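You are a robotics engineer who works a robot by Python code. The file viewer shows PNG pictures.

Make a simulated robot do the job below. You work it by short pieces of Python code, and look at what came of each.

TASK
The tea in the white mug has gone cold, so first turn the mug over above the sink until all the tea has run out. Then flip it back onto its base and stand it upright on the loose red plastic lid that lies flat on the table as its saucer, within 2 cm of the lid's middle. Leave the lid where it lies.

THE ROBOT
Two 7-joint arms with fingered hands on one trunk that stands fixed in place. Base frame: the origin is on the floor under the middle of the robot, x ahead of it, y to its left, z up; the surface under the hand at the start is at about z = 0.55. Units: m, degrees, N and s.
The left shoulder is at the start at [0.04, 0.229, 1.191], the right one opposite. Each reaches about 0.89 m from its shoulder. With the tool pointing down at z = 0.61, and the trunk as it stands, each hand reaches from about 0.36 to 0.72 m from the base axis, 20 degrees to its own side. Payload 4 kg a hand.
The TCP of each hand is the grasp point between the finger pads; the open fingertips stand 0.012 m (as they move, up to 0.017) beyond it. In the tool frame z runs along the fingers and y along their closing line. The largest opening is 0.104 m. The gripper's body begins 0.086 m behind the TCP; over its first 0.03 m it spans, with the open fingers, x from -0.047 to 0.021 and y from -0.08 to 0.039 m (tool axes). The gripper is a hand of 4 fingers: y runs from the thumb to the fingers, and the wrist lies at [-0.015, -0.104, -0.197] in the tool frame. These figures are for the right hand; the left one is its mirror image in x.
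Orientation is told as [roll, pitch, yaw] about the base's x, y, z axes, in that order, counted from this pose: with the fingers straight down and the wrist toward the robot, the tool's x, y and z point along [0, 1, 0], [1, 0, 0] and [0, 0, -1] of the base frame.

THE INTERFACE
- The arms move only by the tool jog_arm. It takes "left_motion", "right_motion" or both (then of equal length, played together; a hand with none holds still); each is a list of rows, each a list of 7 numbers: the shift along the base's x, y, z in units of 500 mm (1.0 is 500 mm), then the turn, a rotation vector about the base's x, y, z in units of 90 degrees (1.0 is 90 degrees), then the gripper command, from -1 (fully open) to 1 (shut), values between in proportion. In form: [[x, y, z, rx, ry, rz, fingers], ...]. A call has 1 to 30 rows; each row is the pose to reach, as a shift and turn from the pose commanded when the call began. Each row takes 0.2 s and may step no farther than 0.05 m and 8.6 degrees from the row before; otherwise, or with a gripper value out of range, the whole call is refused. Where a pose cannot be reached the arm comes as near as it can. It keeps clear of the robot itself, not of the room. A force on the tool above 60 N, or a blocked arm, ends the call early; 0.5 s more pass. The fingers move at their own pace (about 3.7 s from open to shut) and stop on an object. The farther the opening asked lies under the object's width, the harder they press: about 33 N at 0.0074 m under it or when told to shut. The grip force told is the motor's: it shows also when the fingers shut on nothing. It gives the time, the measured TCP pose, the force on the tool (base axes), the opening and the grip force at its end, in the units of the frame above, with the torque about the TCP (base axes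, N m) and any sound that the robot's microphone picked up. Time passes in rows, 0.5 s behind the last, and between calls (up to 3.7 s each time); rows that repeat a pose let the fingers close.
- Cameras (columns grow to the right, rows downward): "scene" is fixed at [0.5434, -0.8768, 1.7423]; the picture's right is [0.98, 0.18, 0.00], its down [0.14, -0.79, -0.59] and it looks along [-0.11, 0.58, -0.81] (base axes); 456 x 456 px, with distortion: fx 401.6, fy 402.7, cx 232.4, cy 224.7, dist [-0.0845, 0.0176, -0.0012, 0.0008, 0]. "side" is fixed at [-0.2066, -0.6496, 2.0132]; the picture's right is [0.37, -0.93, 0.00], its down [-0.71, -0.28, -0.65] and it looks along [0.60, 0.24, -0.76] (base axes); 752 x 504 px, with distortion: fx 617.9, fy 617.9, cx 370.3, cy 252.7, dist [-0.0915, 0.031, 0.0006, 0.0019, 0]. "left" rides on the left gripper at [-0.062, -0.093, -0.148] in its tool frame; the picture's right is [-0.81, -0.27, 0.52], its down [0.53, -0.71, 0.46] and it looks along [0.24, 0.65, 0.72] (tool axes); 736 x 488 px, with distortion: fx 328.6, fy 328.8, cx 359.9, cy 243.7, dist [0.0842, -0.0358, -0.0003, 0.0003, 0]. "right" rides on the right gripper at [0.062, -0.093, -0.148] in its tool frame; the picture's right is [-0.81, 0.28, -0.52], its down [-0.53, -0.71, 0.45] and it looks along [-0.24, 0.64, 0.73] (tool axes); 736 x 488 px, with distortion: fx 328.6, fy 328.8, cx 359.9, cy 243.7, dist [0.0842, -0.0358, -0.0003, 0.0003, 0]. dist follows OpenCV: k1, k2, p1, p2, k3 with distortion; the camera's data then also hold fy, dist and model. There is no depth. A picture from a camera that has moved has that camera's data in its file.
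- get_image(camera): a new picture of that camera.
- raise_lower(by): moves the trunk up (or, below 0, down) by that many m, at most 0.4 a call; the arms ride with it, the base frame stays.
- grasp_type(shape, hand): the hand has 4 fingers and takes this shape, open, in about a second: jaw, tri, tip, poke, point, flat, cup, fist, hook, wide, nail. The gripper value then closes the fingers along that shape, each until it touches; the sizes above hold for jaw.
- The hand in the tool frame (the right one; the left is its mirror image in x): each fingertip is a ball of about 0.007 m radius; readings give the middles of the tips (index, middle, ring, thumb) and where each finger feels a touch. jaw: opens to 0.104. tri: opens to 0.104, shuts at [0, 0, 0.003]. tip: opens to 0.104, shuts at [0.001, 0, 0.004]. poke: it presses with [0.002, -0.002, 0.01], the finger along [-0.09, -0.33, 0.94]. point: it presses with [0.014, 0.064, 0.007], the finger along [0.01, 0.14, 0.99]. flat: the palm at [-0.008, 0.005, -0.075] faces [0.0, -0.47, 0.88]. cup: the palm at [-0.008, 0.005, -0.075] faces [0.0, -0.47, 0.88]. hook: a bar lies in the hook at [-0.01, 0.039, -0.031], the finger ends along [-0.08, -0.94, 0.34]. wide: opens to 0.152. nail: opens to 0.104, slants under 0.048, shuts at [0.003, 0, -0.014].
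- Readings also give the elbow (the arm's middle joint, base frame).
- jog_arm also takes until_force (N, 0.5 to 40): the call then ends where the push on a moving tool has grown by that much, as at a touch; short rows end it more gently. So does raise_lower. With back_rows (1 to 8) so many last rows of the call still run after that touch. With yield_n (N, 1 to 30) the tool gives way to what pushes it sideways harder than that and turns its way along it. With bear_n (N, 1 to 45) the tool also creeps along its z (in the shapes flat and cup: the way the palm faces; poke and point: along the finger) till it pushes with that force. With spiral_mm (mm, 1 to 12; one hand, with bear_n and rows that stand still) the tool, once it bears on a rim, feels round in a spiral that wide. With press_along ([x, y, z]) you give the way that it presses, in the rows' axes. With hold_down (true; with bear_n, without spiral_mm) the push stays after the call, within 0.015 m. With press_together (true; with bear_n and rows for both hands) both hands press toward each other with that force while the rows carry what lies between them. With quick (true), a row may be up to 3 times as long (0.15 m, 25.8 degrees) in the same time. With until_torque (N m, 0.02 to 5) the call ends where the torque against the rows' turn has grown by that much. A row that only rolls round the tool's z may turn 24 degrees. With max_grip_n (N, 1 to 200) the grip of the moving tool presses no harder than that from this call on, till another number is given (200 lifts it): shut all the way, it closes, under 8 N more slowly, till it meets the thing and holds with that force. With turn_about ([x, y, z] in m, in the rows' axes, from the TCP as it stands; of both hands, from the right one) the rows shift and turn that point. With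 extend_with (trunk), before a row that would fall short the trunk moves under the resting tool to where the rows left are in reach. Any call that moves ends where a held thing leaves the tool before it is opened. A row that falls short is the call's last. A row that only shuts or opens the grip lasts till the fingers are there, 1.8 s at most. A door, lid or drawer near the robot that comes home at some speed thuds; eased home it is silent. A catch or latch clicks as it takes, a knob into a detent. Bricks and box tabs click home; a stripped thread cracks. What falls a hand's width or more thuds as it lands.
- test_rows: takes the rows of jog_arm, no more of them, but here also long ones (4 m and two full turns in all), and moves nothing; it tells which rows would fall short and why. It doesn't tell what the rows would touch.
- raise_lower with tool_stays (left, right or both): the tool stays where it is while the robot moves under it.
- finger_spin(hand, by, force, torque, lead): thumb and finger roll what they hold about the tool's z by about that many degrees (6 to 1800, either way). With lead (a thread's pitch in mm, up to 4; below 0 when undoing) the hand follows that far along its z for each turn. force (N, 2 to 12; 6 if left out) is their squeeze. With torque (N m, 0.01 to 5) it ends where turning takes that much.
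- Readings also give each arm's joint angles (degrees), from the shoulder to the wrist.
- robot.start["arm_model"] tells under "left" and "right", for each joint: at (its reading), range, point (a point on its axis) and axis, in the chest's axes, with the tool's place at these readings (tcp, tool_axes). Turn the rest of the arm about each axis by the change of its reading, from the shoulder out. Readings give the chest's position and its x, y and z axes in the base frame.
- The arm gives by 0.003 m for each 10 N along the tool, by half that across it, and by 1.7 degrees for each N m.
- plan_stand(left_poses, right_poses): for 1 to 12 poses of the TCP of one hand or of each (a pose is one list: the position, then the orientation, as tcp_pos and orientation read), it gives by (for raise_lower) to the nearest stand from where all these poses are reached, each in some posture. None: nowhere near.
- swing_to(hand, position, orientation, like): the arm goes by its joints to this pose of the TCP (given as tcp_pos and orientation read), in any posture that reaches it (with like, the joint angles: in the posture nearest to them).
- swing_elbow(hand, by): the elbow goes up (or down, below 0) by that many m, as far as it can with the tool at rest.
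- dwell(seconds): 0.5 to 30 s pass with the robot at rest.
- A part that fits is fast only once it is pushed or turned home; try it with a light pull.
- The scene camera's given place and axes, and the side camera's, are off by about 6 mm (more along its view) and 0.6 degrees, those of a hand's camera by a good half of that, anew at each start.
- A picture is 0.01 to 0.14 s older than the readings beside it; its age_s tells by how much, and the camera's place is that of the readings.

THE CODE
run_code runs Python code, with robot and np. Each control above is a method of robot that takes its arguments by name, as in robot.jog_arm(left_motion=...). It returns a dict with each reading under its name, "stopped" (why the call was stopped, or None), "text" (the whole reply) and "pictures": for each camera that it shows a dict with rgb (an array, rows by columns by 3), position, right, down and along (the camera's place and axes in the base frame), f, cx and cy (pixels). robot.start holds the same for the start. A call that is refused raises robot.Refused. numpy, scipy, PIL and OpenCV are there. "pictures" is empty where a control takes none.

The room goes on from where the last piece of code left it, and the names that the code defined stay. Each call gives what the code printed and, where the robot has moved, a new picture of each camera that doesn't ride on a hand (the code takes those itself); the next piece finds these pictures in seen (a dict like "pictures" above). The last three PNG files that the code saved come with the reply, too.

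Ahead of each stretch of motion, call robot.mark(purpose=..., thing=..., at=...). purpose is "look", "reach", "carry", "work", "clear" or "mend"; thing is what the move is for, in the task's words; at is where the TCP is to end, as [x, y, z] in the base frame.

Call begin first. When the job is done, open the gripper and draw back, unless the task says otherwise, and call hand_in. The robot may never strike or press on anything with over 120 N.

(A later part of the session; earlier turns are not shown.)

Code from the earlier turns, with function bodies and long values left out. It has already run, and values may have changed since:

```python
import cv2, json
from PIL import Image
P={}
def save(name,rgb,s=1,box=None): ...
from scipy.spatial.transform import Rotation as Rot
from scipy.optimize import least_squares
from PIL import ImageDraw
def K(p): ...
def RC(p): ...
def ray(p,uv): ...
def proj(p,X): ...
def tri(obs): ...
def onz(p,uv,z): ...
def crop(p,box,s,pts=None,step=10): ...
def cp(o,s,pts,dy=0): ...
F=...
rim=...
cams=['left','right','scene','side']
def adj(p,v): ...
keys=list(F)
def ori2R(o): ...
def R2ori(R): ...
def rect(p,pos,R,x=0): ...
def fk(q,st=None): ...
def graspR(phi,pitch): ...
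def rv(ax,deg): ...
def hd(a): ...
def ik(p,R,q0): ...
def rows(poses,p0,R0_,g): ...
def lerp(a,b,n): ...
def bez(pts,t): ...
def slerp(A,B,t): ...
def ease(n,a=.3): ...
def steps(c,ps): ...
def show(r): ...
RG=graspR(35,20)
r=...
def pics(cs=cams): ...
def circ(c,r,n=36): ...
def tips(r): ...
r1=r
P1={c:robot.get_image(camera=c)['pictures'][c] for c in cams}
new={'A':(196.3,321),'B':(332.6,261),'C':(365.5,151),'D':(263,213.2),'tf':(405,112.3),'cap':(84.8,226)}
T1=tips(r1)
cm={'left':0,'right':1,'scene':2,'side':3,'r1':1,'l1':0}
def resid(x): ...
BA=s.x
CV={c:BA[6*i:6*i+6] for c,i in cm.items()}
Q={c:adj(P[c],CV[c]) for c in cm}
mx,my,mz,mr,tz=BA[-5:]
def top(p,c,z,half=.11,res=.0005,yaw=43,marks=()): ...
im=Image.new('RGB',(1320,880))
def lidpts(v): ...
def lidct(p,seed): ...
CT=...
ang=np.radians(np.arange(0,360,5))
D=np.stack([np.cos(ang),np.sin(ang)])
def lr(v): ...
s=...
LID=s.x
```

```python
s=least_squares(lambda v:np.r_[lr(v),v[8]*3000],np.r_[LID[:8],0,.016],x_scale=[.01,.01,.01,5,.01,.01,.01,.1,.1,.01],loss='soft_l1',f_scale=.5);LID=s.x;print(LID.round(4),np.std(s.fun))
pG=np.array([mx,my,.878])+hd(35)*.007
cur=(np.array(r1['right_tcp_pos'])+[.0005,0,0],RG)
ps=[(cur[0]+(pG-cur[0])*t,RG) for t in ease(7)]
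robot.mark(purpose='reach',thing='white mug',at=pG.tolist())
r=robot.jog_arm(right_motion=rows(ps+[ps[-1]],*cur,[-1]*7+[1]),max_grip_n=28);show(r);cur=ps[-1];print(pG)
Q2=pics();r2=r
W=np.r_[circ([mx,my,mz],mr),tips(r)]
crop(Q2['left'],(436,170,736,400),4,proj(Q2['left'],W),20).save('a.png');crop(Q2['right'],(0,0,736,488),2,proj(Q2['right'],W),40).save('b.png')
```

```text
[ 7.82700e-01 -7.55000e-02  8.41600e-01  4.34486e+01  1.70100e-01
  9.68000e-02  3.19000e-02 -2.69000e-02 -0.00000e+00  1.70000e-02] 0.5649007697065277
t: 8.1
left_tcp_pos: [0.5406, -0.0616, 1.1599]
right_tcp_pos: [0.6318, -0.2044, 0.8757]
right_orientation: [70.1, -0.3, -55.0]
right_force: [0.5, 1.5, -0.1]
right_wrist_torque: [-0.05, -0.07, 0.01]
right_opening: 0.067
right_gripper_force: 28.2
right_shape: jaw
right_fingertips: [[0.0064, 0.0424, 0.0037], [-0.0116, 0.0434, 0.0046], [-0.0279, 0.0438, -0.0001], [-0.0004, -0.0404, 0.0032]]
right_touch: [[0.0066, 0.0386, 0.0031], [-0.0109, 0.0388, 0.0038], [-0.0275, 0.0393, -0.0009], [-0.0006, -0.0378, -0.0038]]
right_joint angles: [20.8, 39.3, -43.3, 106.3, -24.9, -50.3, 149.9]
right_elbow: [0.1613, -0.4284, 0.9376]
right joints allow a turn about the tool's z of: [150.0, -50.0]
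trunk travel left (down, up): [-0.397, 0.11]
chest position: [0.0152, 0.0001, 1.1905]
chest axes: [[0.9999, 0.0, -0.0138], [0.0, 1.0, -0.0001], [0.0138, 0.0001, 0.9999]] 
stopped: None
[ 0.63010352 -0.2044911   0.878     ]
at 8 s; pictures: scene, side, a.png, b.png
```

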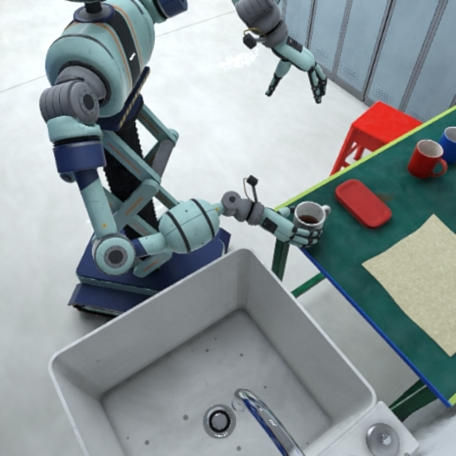

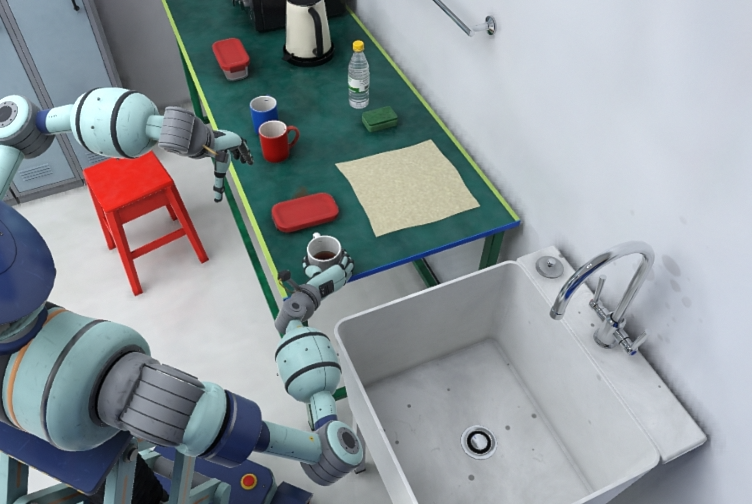

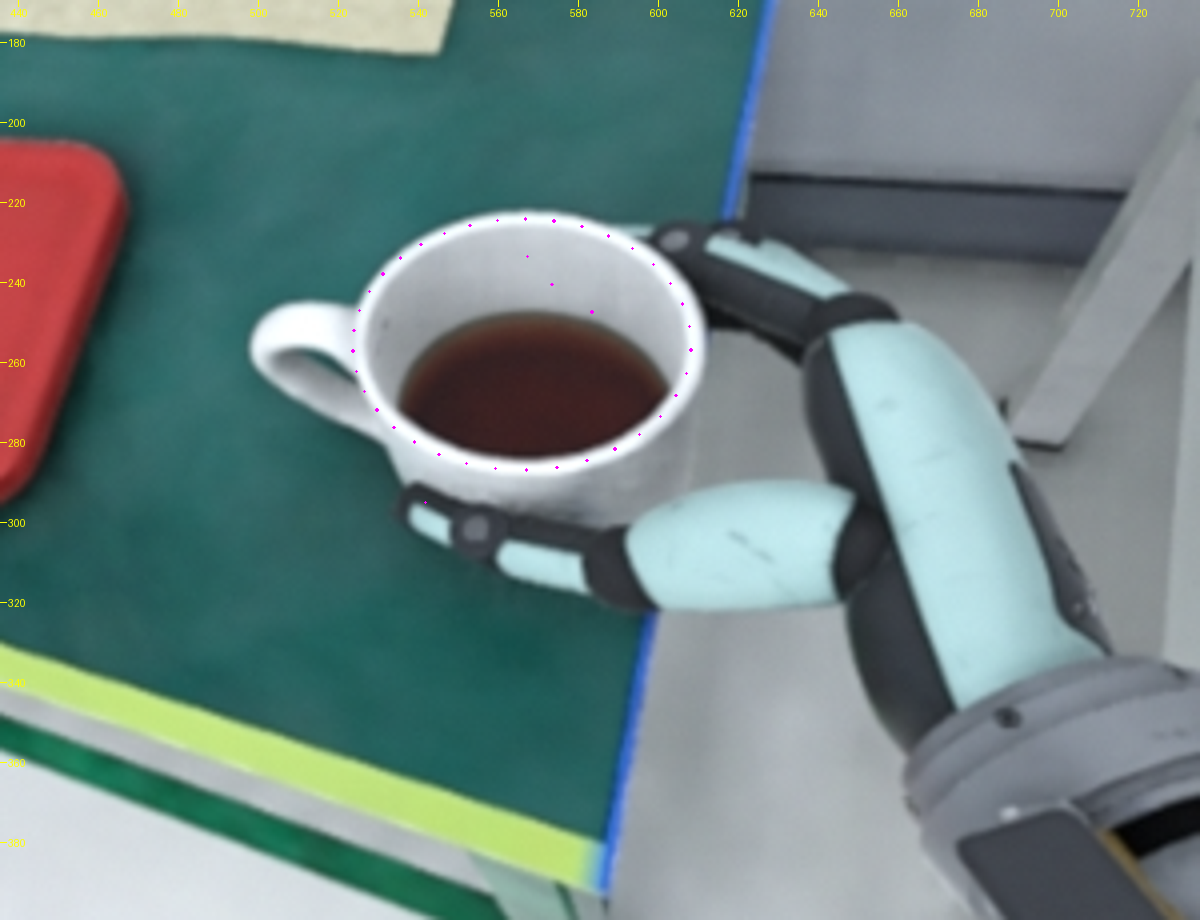

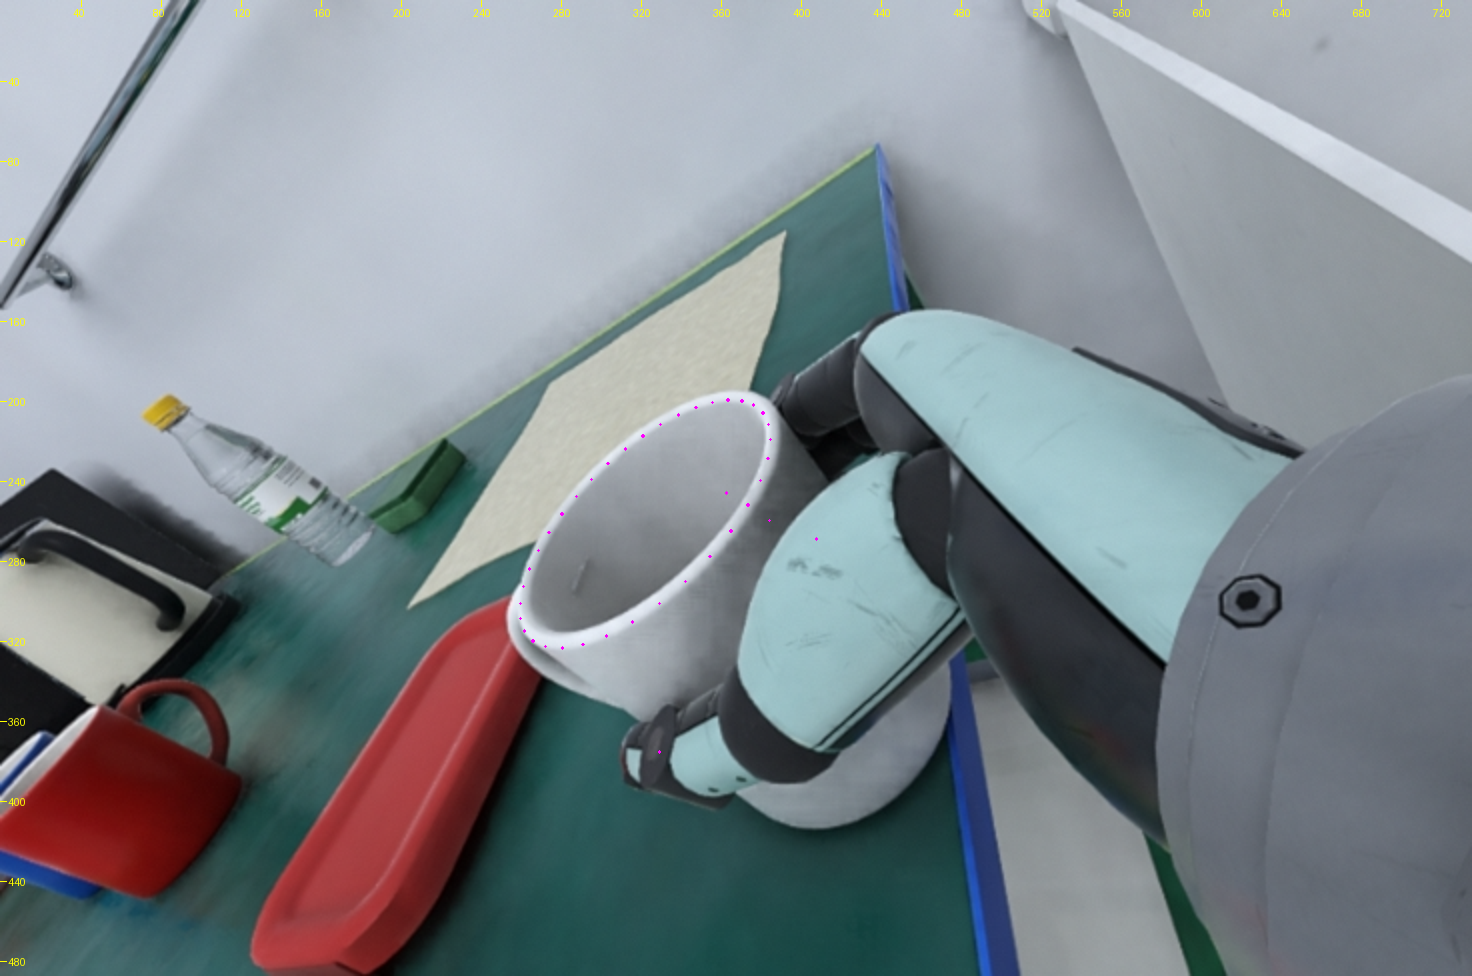

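```python
pS=np.array([.445,-.58,.965]);RS=graspR(0,20)
def carry(t):
    p=bez([pG,pG+[0,0,.10],pG+[-.02,-.05,.115],pS+[.06,.13,.015],pS],t)
    u=np.clip(np.linalg.norm((p-pG)[:2])/np.linalg.norm((pS-pG)[:2]),0,1)
    return p,graspR(35*(1-u),20)
ps=[carry(t) for t in ease(22,.35)]
print(steps(cur,ps));print(np.array([p for p,_ in ps]).round(3))
def pour(a):
    u=np.clip((a-75)/100,0,1);dz=.068*(3*u*u-2*u**3)
    return pS+[0,0,dz],rv(hd(-30),-a)@RS
t=robot.test_rows(right_motion=rows(ps+[pour(a) for a in np.linspace(0,175,9)[1:]],*cur,1))['text'];print(t)
if t.startswith('every row'):
    robot.mark(purpose='carry',thing='white mug',at=pS.tolist())
    r=robot.jog_arm(right_motion=rows(ps,*cur,1));show(r);cur=ps[-1]
    Q3=pics();r3=r
    def pose(r): return np.array(r['right_tcp_pos']),ori2R(r['right_orientation'])
    rimT=(circ([mx,my,mz],mr)-pose(r2)[0])@pose(r2)[1]
    W=pose(r)[0]+rimT@pose(r)[1].T
    crop(Q3['right'],(0,0,736,488),2,proj(Q3['right'],W),40).save('b.png')
```

```text
(np.float64(0.038560419548852976), np.float64(3.2212523287193076))
[[ 0.63  -0.205  0.88 ]
 [ 0.63  -0.205  0.888]
 [ 0.63  -0.205  0.898]
 [ 0.629 -0.207  0.911]
 [ 0.627 -0.212  0.925]
 [ 0.624 -0.219  0.939]
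 [ 0.619 -0.229  0.951]
 [ 0.612 -0.244  0.961]
 [ 0.603 -0.262  0.968]
 [ 0.592 -0.283  0.973]
 [ 0.58  -0.308  0.977]
 [ 0.566 -0.336  0.979]
 [ 0.55  -0.367  0.98 ]
 [ 0.534 -0.399  0.979]
 [ 0.516 -0.434  0.978]
 [ 0.499 -0.468  0.976]
 [ 0.483 -0.5    0.973]
 [ 0.47  -0.528  0.97 ]
 [ 0.459 -0.551  0.968]
 [ 0.451 -0.567  0.966]
 [ 0.446 -0.577  0.965]
 [ 0.445 -0.58   0.965]]
every row is in reach
right fingertips at the last pose, as now bent (base frame): [[0.486, -0.564, 1.031], [0.483, -0.56, 1.047], [0.479, -0.552, 1.062], [0.413, -0.603, 1.03]]
t: 13.7
left_tcp_pos: [0.5407, -0.062, 1.1597]
right_tcp_pos: [0.4461, -0.5798, 0.9641]
right_orientation: [69.8, 0.0, -90.0]
right_force: [0.4, 0.0, -4.1]
right_wrist_torque: [0.01, -0.05, 0.0]
right_opening: 0.0629
right_gripper_force: 27.8
right_shape: jaw
right_fingertips: [[0.0054, 0.0416, 0.0042], [-0.0121, 0.0435, 0.0035], [-0.0279, 0.0438, -0.0001], [-0.0009, -0.0395, 0.003]]
right_touch: [[0.0047, 0.0374, 0.0031], [-0.0124, 0.0383, 0.003], [-0.0275, 0.0392, -0.0015], [-0.0006, -0.0379, -0.0048]]
right_joint angles: [-36.9, 47.1, 30.7, 124.7, -8.5, -51.2, 144.7]
right_elbow: [-0.0705, -0.4929, 0.9995]
right joints allow a turn about the tool's z of: [110.0, -50.0]
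trunk travel left (down, up): [-0.397, 0.11]
chest position: [0.0162, 0.0002, 1.1921]
chest axes: [[0.9999, 0.0, -0.0137], [0.0, 1.0, 0.0004], [0.0137, -0.0004, 0.9999]] 
stopped: None
at 14 s; pictures: scene, side, b.png
```

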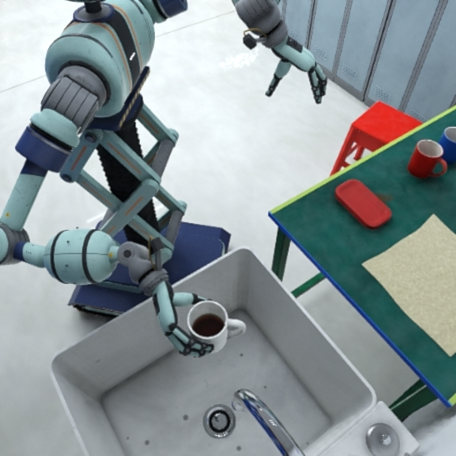

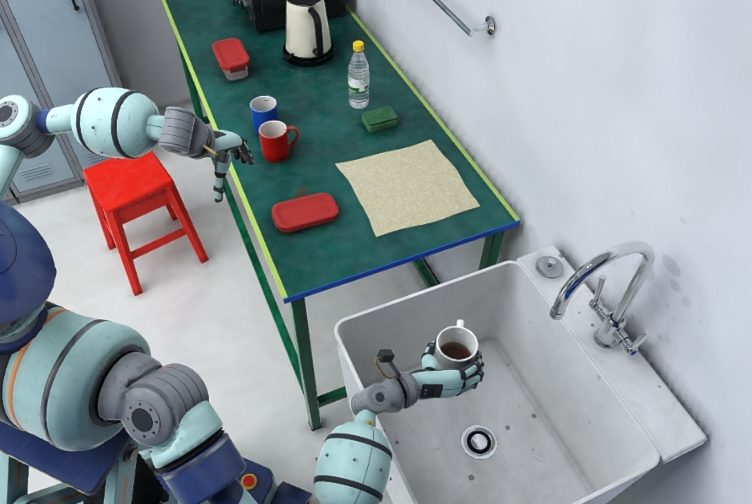

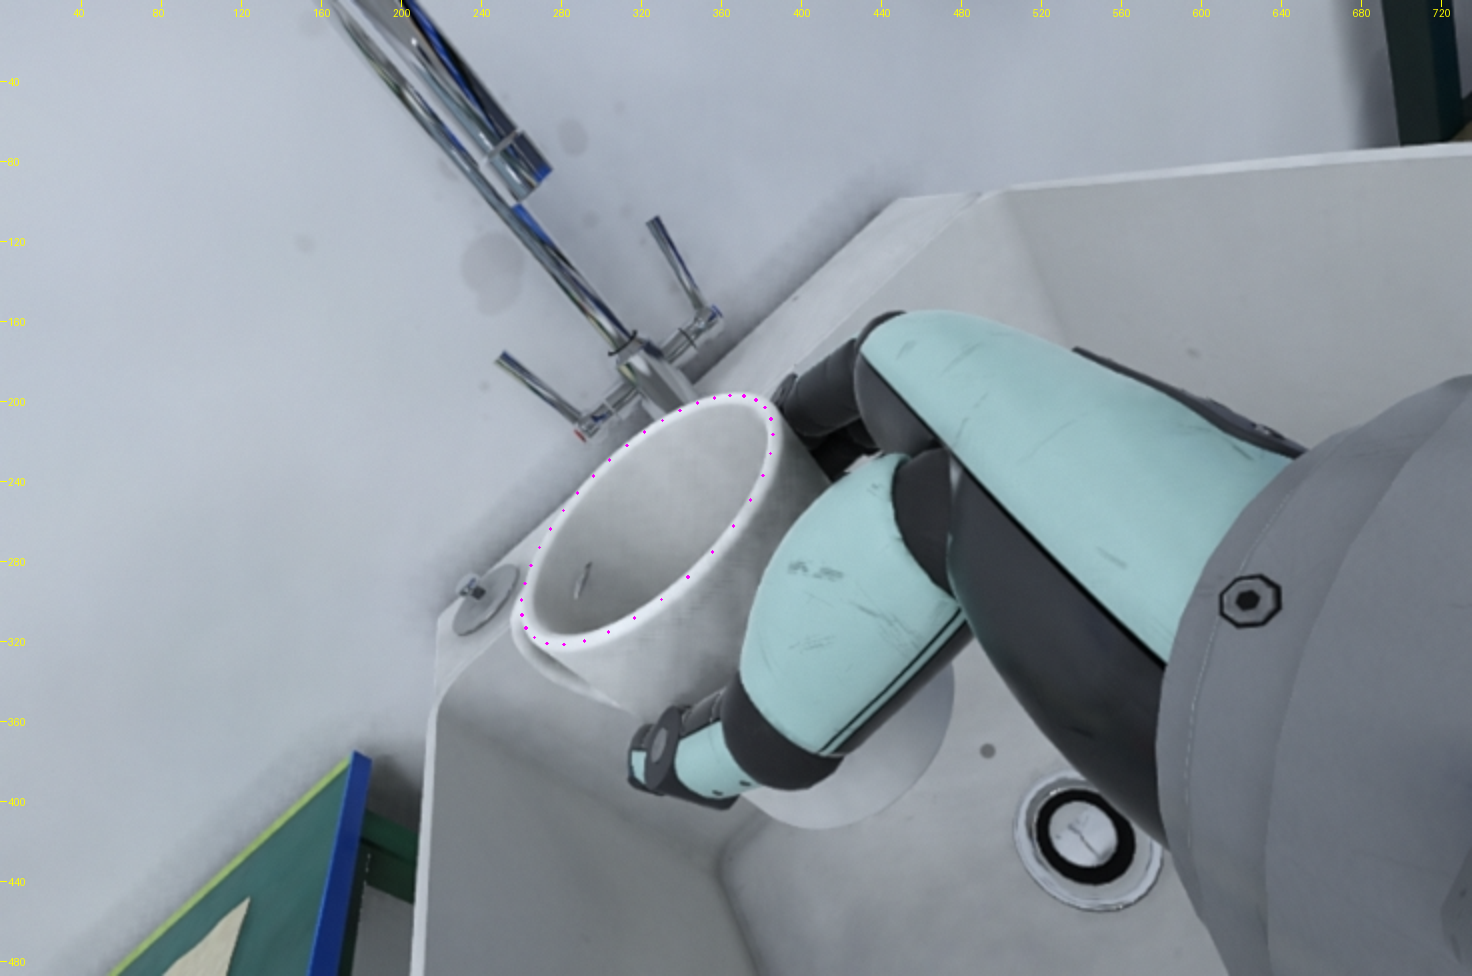

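```python
inc=[3,6,8,8,7,6]+[4.6]*13+[6,7.5,8.3,8.3,8.3,8.3,8.3,8,7,4.7,2.5]
A=np.cumsum(inc);ps=[pour(a) for a in A];print(A[-1],steps(cur,ps))
t=robot.test_rows(right_motion=rows(ps,*cur,1))['text'];print(t)
if t.startswith('every row'):
    robot.mark(purpose='work',thing='white mug',at=ps[-1][0].tolist())
    r=robot.jog_arm(right_motion=rows(ps,*cur,1));show(r);cur=ps[-1]
    Qa=pics()
    if r['stopped'] is None:
        r=robot.dwell(seconds=1.5);show(r)
    Q4=pics();r4=r
    W=pose(r)[0]+rimT@pose(r)[1].T
    crop(Qa['scene'],(40,200,400,456),3,None,40).save('a.png')
    crop(Q4['right'],(0,0,736,488),2,proj(Q4['right'],W),40).save('b.png')
```

```text
174.99999999999997 (np.float64(0.008441267992000068), np.float64(8.300000000000017))
every row is in reach
right fingertips at the last pose, as now bent (base frame): [[0.486, -0.564, 1.032], [0.483, -0.559, 1.048], [0.479, -0.552, 1.062], [0.413, -0.602, 1.031]]
t: 20.2
left_tcp_pos: [0.5406, -0.0619, 1.1598]
right_tcp_pos: [0.446, -0.5785, 1.0308]
right_orientation: [-107.5, -4.3, 30.0]
right_force: [-1.0, 0.2, -3.3]
right_wrist_torque: [0.02, -0.02, 0.01]
right_opening: 0.0631
right_gripper_force: 28.1
right_shape: jaw
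right_fingertips: [[0.006, 0.0416, 0.0043], [-0.0116, 0.0414, 0.0048], [-0.0279, 0.0438, -0.0001], [0.0, -0.0411, 0.003]]
right_touch: [[0.0062, 0.0386, 0.0025], [-0.0111, 0.0375, 0.0023], [-0.0281, 0.0389, -0.0011], [0.0001, -0.0377, -0.0045]]
right_joint angles: [-29.9, 105.2, -25.3, 121.5, -51.5, -91.0, 50.3]
right_elbow: [0.1019, -0.5626, 1.2458]
right joints allow a turn about the tool's z of: [180.0, -160.0]
trunk travel left (down, up): [-0.397, 0.11]
chest position: [0.0162, -0.0008, 1.1915]
chest axes: [[0.9999, 0.0, -0.0138], [0.0, 1.0, 0.0004], [0.0138, -0.0004, 0.9999]] 
stopped: None
t: 21.7
left_tcp_pos: [0.5405, -0.0618, 1.1598]
right_tcp_pos: [0.4459, -0.5785, 1.0309]
right_orientation: [-107.4, -4.5, 30.0]
right_force: [0.0, 0.5, -2.9]
right_mean force: [0.1, 0.06, -2.88]
right_wrist_torque: [0.0, -0.01, 0.01]
right_opening: 0.0632
right_gripper_force: 27.9
right_shape: jaw
right_fingertips: [[0.006, 0.0416, 0.0043], [-0.0102, 0.0412, 0.0045], [-0.0274, 0.0431, -0.0004], [0.0, -0.0411, 0.003]]
right_touch: [[0.0063, 0.038, 0.003], [-0.0096, 0.038, 0.0032], [-0.0276, 0.0395, -0.0007], [-0.0001, -0.0377, -0.0048]]
right_joint angles: [-29.9, 105.2, -25.3, 121.6, -51.5, -91.0, 50.4]
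right_elbow: [0.1019, -0.5626, 1.2458]
trunk travel left (down, up): [-0.397, 0.11]
chest position: [0.0161, -0.0007, 1.1915]
chest axes: [[0.9999, 0.0, -0.0137], [0.0, 1.0, 0.0003], [0.0137, -0.0003, 0.9999]] 
stopped: None
at 22 s; pictures: scene, side, a.png, b.png
```

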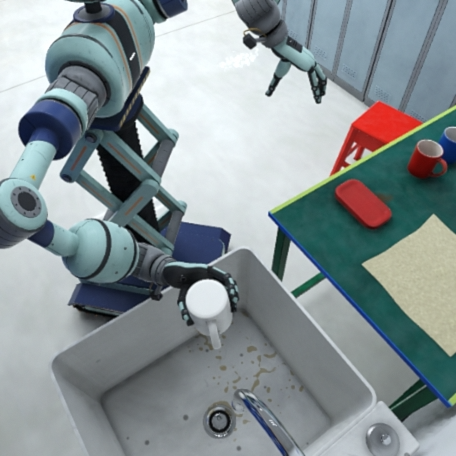

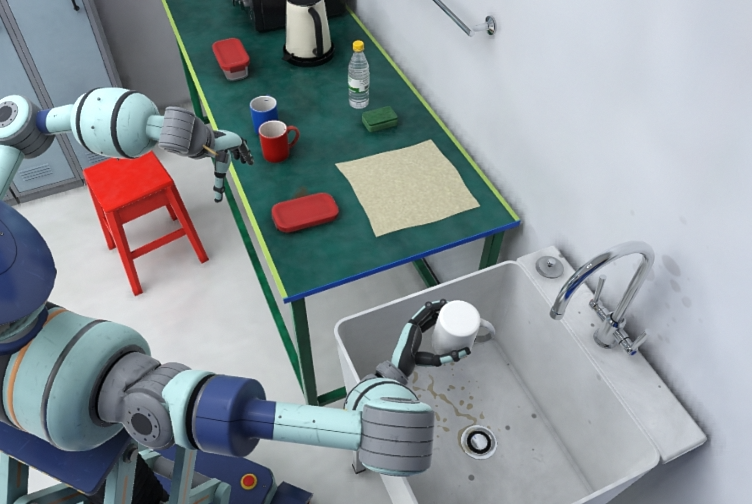

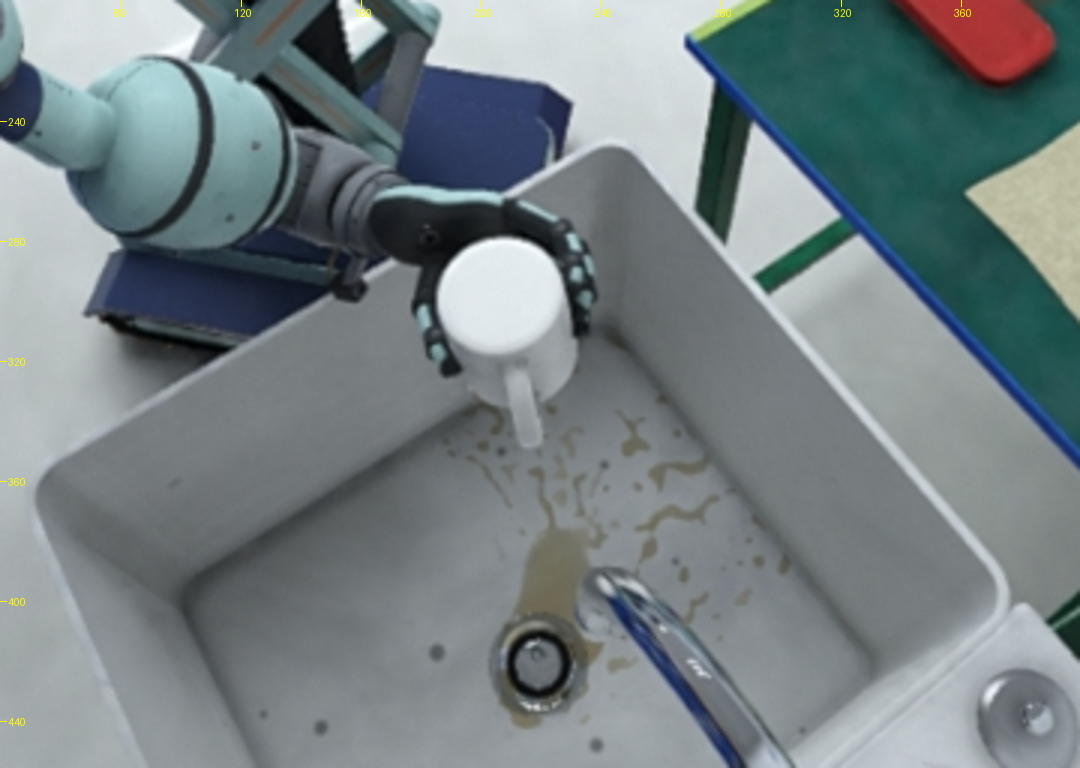

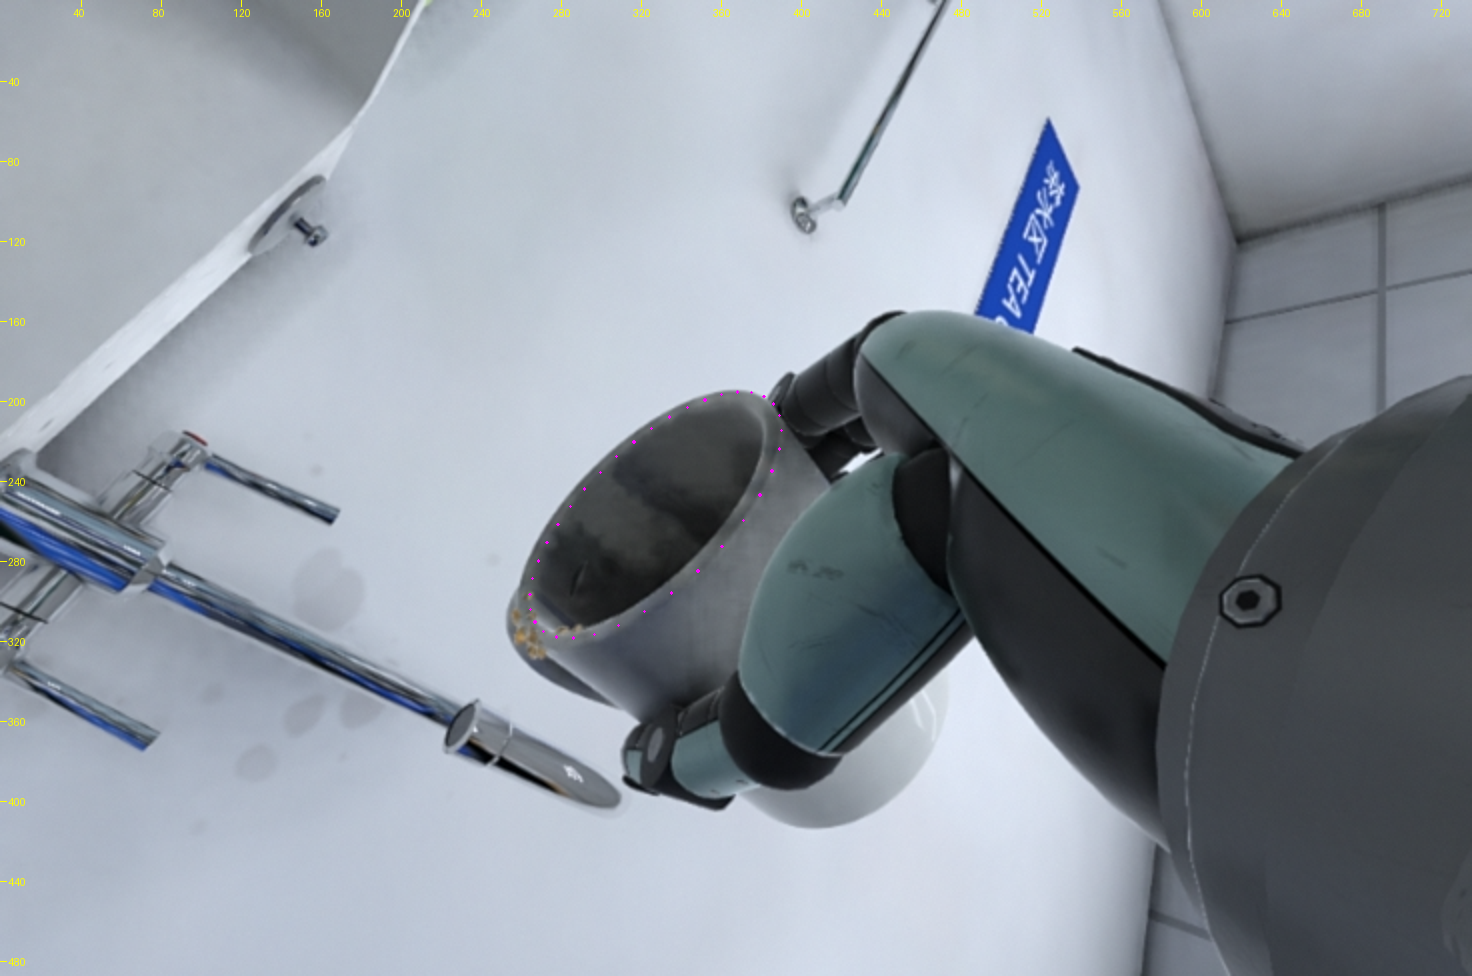

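```python
Q5=pics(['right'])
im=Image.new('RGB',(1440,640))
for i,q in enumerate([Qa,Q4,Q5]): im.paste(crop(q['right'],(180,220,300,380),4,None,20),(i*480,0))
im.save('a.png')
```

```text
at 22 s; pictures: a.png
```

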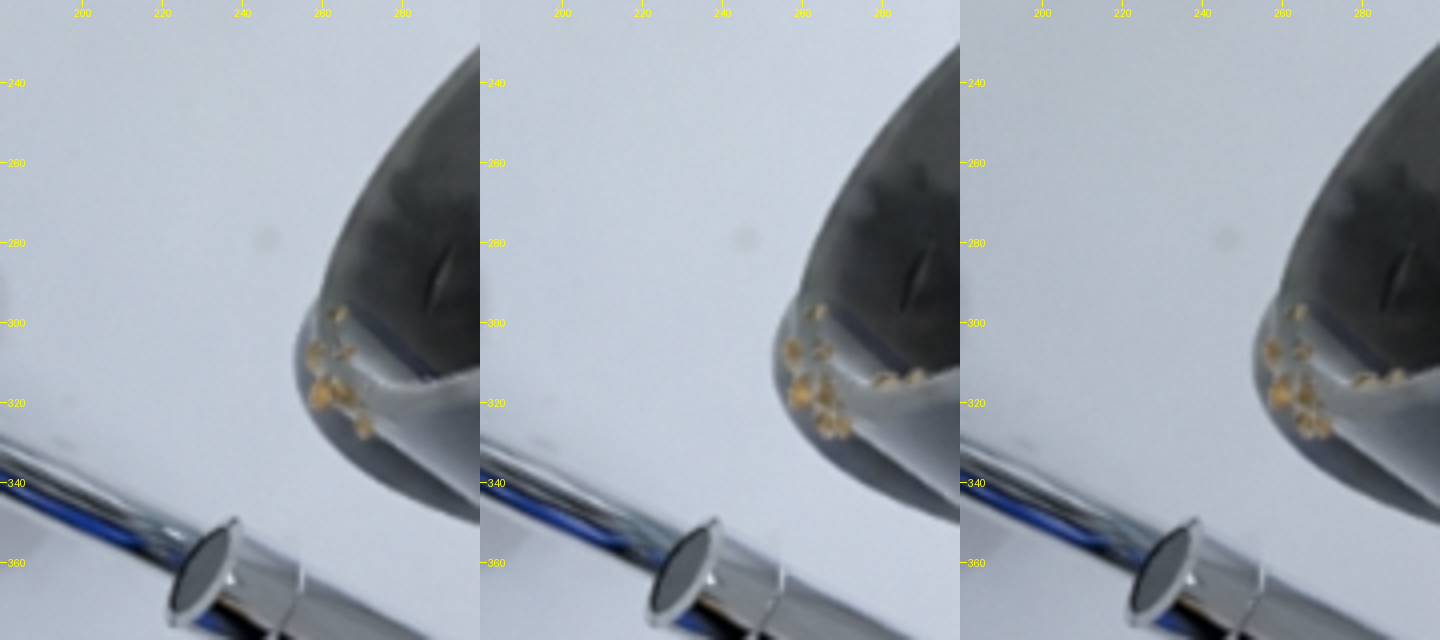

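```python
z0=cur[0][2]
ps=[(np.r_[pS[:2],z0+(.985-z0)*np.clip((t-.2)/.8,0,1)],rv(hd(-30),-175*(1-t))@RS) for t in ease(24,.15)]
print(steps(cur,ps))
RL=rv(hd(43.5),1.0)@graspR(40,20)
baseT=pose(r2)[1].T@(np.array([mx,my,tz])-hd(35)*.0005-pose(r2)[0]);print(baseT)
pL=np.array([LID[0],LID[1],LID[2]])-RL@baseT;print(pL)
pA=pL+[0,0,.022];p0=ps[-1][0]
def carry2(t):
    p=bez([p0,p0+[.09,.15,0],pA+[-.04,-.06,.055],pA+[0,0,.04],pA],t)
    u=np.clip(np.linalg.norm((p-p0)[:2])/np.linalg.norm((pA-p0)[:2]),0,1)
    return p,slerp(RS,RL,u)
tt=np.linspace(0,1,300);pp=np.array([carry2(t)[0] for t in tt]);sl=np.r_[0,np.cumsum(np.linalg.norm(np.diff(pp,axis=0),axis=1))];sl=.8*sl/sl[-1]+.2*tt
ps2=[carry2(np.interp(e,sl,tt)) for e in ease(21,.35)];print(steps(ps[-1],ps2))
t=robot.test_rows(right_motion=rows(ps[1::2]+ps2[::2],*cur,1))['text'];print(t)
if t.startswith('every row'):
    robot.mark(purpose='work',thing='white mug',at=p0.tolist())
    r=robot.jog_arm(right_motion=rows(ps,*cur,1));show(r);cur=ps[-1]
    Q6=pics(['scene']);crop(Q6['scene'],(150,270,270,380),6,None,20).save('c.png')
    if r['stopped'] is None and np.linalg.norm(pose(r)[0]-cur[0])<.008 and np.degrees(Rot.from_matrix(pose(r)[1]@RS.T).magnitude())<3:
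        robot.mark(purpose='carry',thing='white mug',at=pL.tolist())
        r=robot.jog_arm(right_motion=rows(ps2,*cur,1));show(r);cur=ps2[-1]
    Q7=pics();r7=r
    botT=(circ([mx,my,tz+.002],.037)-pose(r2)[0])@pose(r2)[1]
    W=np.r_[pose(r)[0]+np.r_[rimT,botT]@pose(r)[1].T,lidpts(LID)[:48]]
    crop(Q7['left'],(350,130,600,330),4,proj(Q7['left'],W),20).save('a.png')
    crop(Q7['right'],(0,0,736,488),2,proj(Q7['right'],W),40).save('b.png')
```

```text
(np.float64(0.0028007909178140444), np.float64(8.168973510290597))
[-0.05414233 -0.00118299  0.01008948]
[ 0.79102507 -0.07130135  0.89593705]
(np.float64(0.04329701822084908), np.float64(2.813985518316471))
right hand would fall short: row 14, 15, 16, 17, 18, 19, 20, 21, 22, 23 (row 14: joint 3, 7 at its end (1 is at the shoulder); short by 0.007 m and 0.0 degrees; another posture of the arm reaches the last pose; with extend_with the robot looks for a place from which the rows are in reach)
right fingertips at the last pose, as now bent (base frame): [[0.824, -0.1, 0.92], [0.82, -0.103, 0.905], [0.813, -0.111, 0.891], [0.768, -0.038, 0.917]]
at 22 s; pictures: scene, side
```

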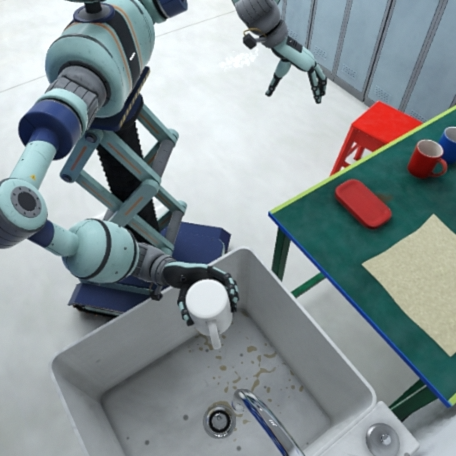

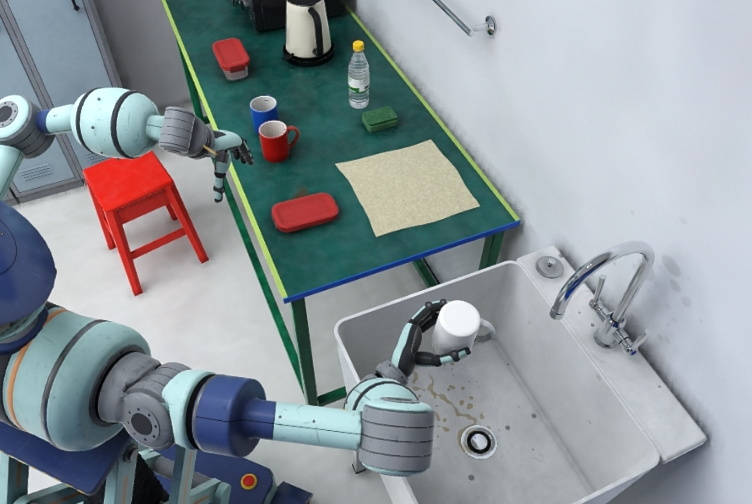

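```python
def back(dp,yaw,n=24,exact=True):
    out=[]
    for t in ease(n,.15):
        p,R=pour(175*(1-t));u=np.clip(t/.7,0,1);u=3*u*u-2*u**3
        out.append((p+np.array(dp)*u,rv([0,0,1],yaw*u)@R))
    return out
for dp in [(0,0,0),(0,0,.015),(.02,0,.01),(.04,0,.01),(.06,.02,.01),(.03,.03,.01),(.05,.05,.01),(0,.04,.01)]:
  for yaw in (0,10):
    b=back(dp,yaw);c=lerp(b[-1],(pA,RL),6)
    print(dp,yaw,robot.test_rows(right_motion=rows(b+c,*cur,1))['text'].split('\n')[0][:150])
```

```text
(0, 0, 0) 0 every row is in reach
(0, 0, 0) 10 right hand would fall short: row 25, 26, 27, 28, 29, 30 (row 25: joint 3, 7 at its end (1 is at the shoulder); short by 0.065 m and 4.0 degrees; anoth
(0, 0, 0.015) 0 every row is in reach
(0, 0, 0.015) 10 right hand would fall short: row 25, 26, 27, 28, 29, 30 (row 25: joint 3, 7 at its end (1 is at the shoulder); short by 0.044 m and 3.0 degrees; anoth
(0.02, 0, 0.01) 0 every row is in reach
(0.02, 0, 0.01) 10 every row is in reach
(0.04, 0, 0.01) 0 every row is in reach
(0.04, 0, 0.01) 10 every row is in reach
(0.06, 0.02, 0.01) 0 every row is in reach
(0.06, 0.02, 0.01) 10 every row is in reach
(0.03, 0.03, 0.01) 0 every row is in reach
(0.03, 0.03, 0.01) 10 every row is in reach
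(0.05, 0.05, 0.01) 0 every row is in reach
(0.05, 0.05, 0.01) 10 every row is in reach
(0, 0.04, 0.01) 0 every row is in reach
(0, 0.04, 0.01) 10 every row is in reach
at 22 s; pictures: scene, side
```

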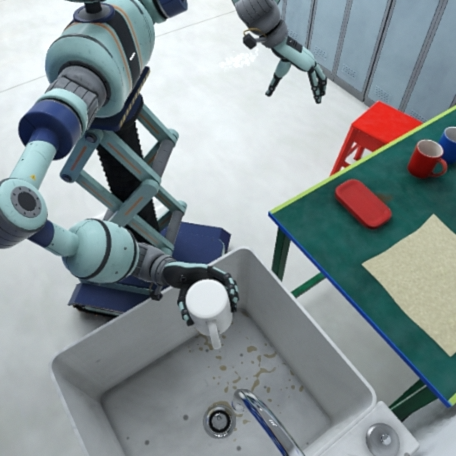

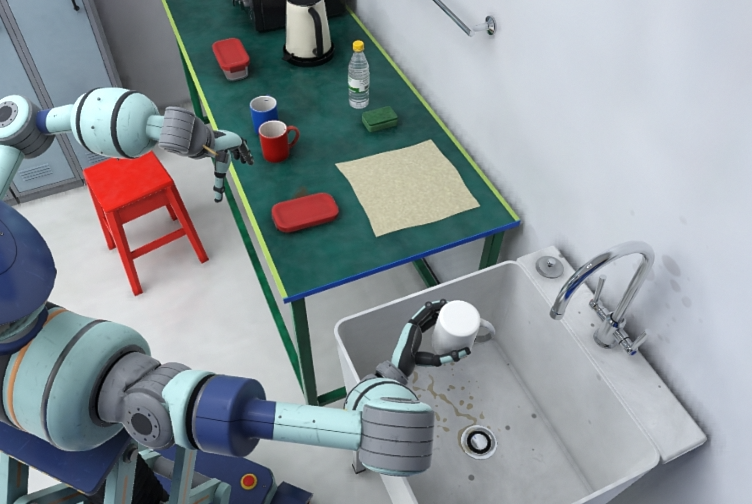

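```python
ps=back((.045,.04,.014),0);p0=ps[-1][0];print(steps(cur,ps))
pp=np.array([carry2(t)[0] for t in tt]);sl=np.r_[0,np.cumsum(np.linalg.norm(np.diff(pp,axis=0),axis=1))];sl=.8*sl/sl[-1]+.2*tt
ps2=[carry2(np.interp(e,sl,tt)) for e in ease(20,.35)];print(steps(ps[-1],ps2))
t=robot.test_rows(right_motion=rows(ps+ps2[4::3],*cur,1))['text'];print(t)
if t.startswith('every row'):
    robot.mark(purpose='work',thing='white mug',at=p0.tolist())
    r=robot.jog_arm(right_motion=rows(ps,*cur,1));show(r);cur=ps[-1]
    Q6=pics(['scene']);crop(Q6['scene'],(170,250,290,360),6,None,20).save('c.png')
    t=robot.test_rows(right_motion=rows(ps2,*cur,1))['text'];print(t)
    if t.startswith('every row') and r['stopped'] is None and np.linalg.norm(pose(r)[0]-cur[0])<.008 and np.degrees(Rot.from_matrix(pose(r)[1]@RS.T).magnitude())<3:
        robot.mark(purpose='carry',thing='white mug',at=pL.tolist())
        r=robot.jog_arm(right_motion=rows(ps2,*cur,1));show(r);cur=ps2[-1]
    Q7=pics();r7=r
    botT=(circ([mx,my,tz+.002],.037)-pose(r2)[0])@pose(r2)[1]
    W=np.r_[pose(r)[0]+np.r_[rimT,botT]@pose(r)[1].T,lidpts(LID)[:48]]
    crop(Q7['left'],(350,130,600,330),4,proj(Q7['left'],W),20).save('a.png')
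    crop(Q7['right'],(0,0,736,488),2,proj(Q7['right'],W),40).save('b.png')
```

```text
(np.float64(0.009079229496314171), np.float64(8.168973510290597))
(np.float64(0.04120764988279696), np.float64(2.958871113837295))
every row is in reach
right fingertips at the last pose, as now bent (base frame): [[0.824, -0.1, 0.92], [0.82, -0.103, 0.905], [0.813, -0.111, 0.891], [0.768, -0.038, 0.917]]
t: 26.8
left_tcp_pos: [0.5405, -0.0618, 1.1598]
right_tcp_pos: [0.4913, -0.54, 0.9779]
right_orientation: [70.2, -0.2, -90.1]
right_force: [0.3, -0.7, -3.3]
right_wrist_torque: [0.02, 0.04, -0.02]
right_opening: 0.063
right_gripper_force: 28.3
right_shape: jaw
right_fingertips: [[0.006, 0.0416, 0.0043], [-0.0109, 0.042, 0.0045], [-0.0274, 0.0431, -0.0004], [-0.0009, -0.0407, 0.0027]]
right_touch: [[0.0065, 0.0384, 0.0034], [-0.0116, 0.0375, 0.0031], [-0.0269, 0.0387, -0.0011], [-0.0008, -0.0374, -0.0049]]
right_joint angles: [-16.5, 36.6, 22.6, 125.3, -8.4, -58.5, 126.7]
right_elbow: [-0.0086, -0.4433, 0.9253]
right joints allow a turn about the tool's z of: [110.0, -330.0]
trunk travel left (down, up): [-0.397, 0.11]
chest position: [0.0161, -0.0008, 1.1918]
chest axes: [[0.9999, 0.0, -0.0137], [0.0, 1.0, 0.0003], [0.0137, -0.0003, 0.9999]] 
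stopped: None
every row is in reach
right fingertips at the last pose, as now bent (base frame): [[0.824, -0.1, 0.92], [0.819, -0.103, 0.904], [0.813, -0.111, 0.891], [0.768, -0.038, 0.916]]
t: 32.0
left_tcp_pos: [0.5406, -0.0615, 1.1598]
right_tcp_pos: [0.7918, -0.0721, 0.9188]
right_orientation: [70.0, 1.1, -50.3]
right_force: [-0.5, 0.3, -1.7]
right_wrist_torque: [0.01, 0.0, 0.0]
right_opening: 0.063
right_gripper_force: 27.3
right_shape: jaw
right_fingertips: [[0.006, 0.0416, 0.0043], [-0.0109, 0.042, 0.0045], [-0.029, 0.0428, -0.0005], [0.0, -0.0401, 0.0026]]
right_touch: [[0.0053, 0.0377, 0.0028], [-0.0104, 0.038, 0.0032], [-0.0288, 0.0389, -0.0012], [0.0009, -0.0382, -0.0046]]
right_joint angles: [40.2, 6.2, -32.3, 69.3, -19.4, -38.1, 123.9]
right_elbow: [0.2835, -0.2482, 0.9439]
right joints allow a turn about the tool's z of: [110.0, -30.0]
trunk travel left (down, up): [-0.397, 0.11]
chest position: [0.0166, -0.0003, 1.1916]
chest axes: [[0.9999, 0.0, -0.0141], [0.0, 1.0, 0.0001], [0.0141, -0.0001, 0.9999]] 
stopped: None
at 32 s; pictures: scene, side, c.png, a.png, b.png
```

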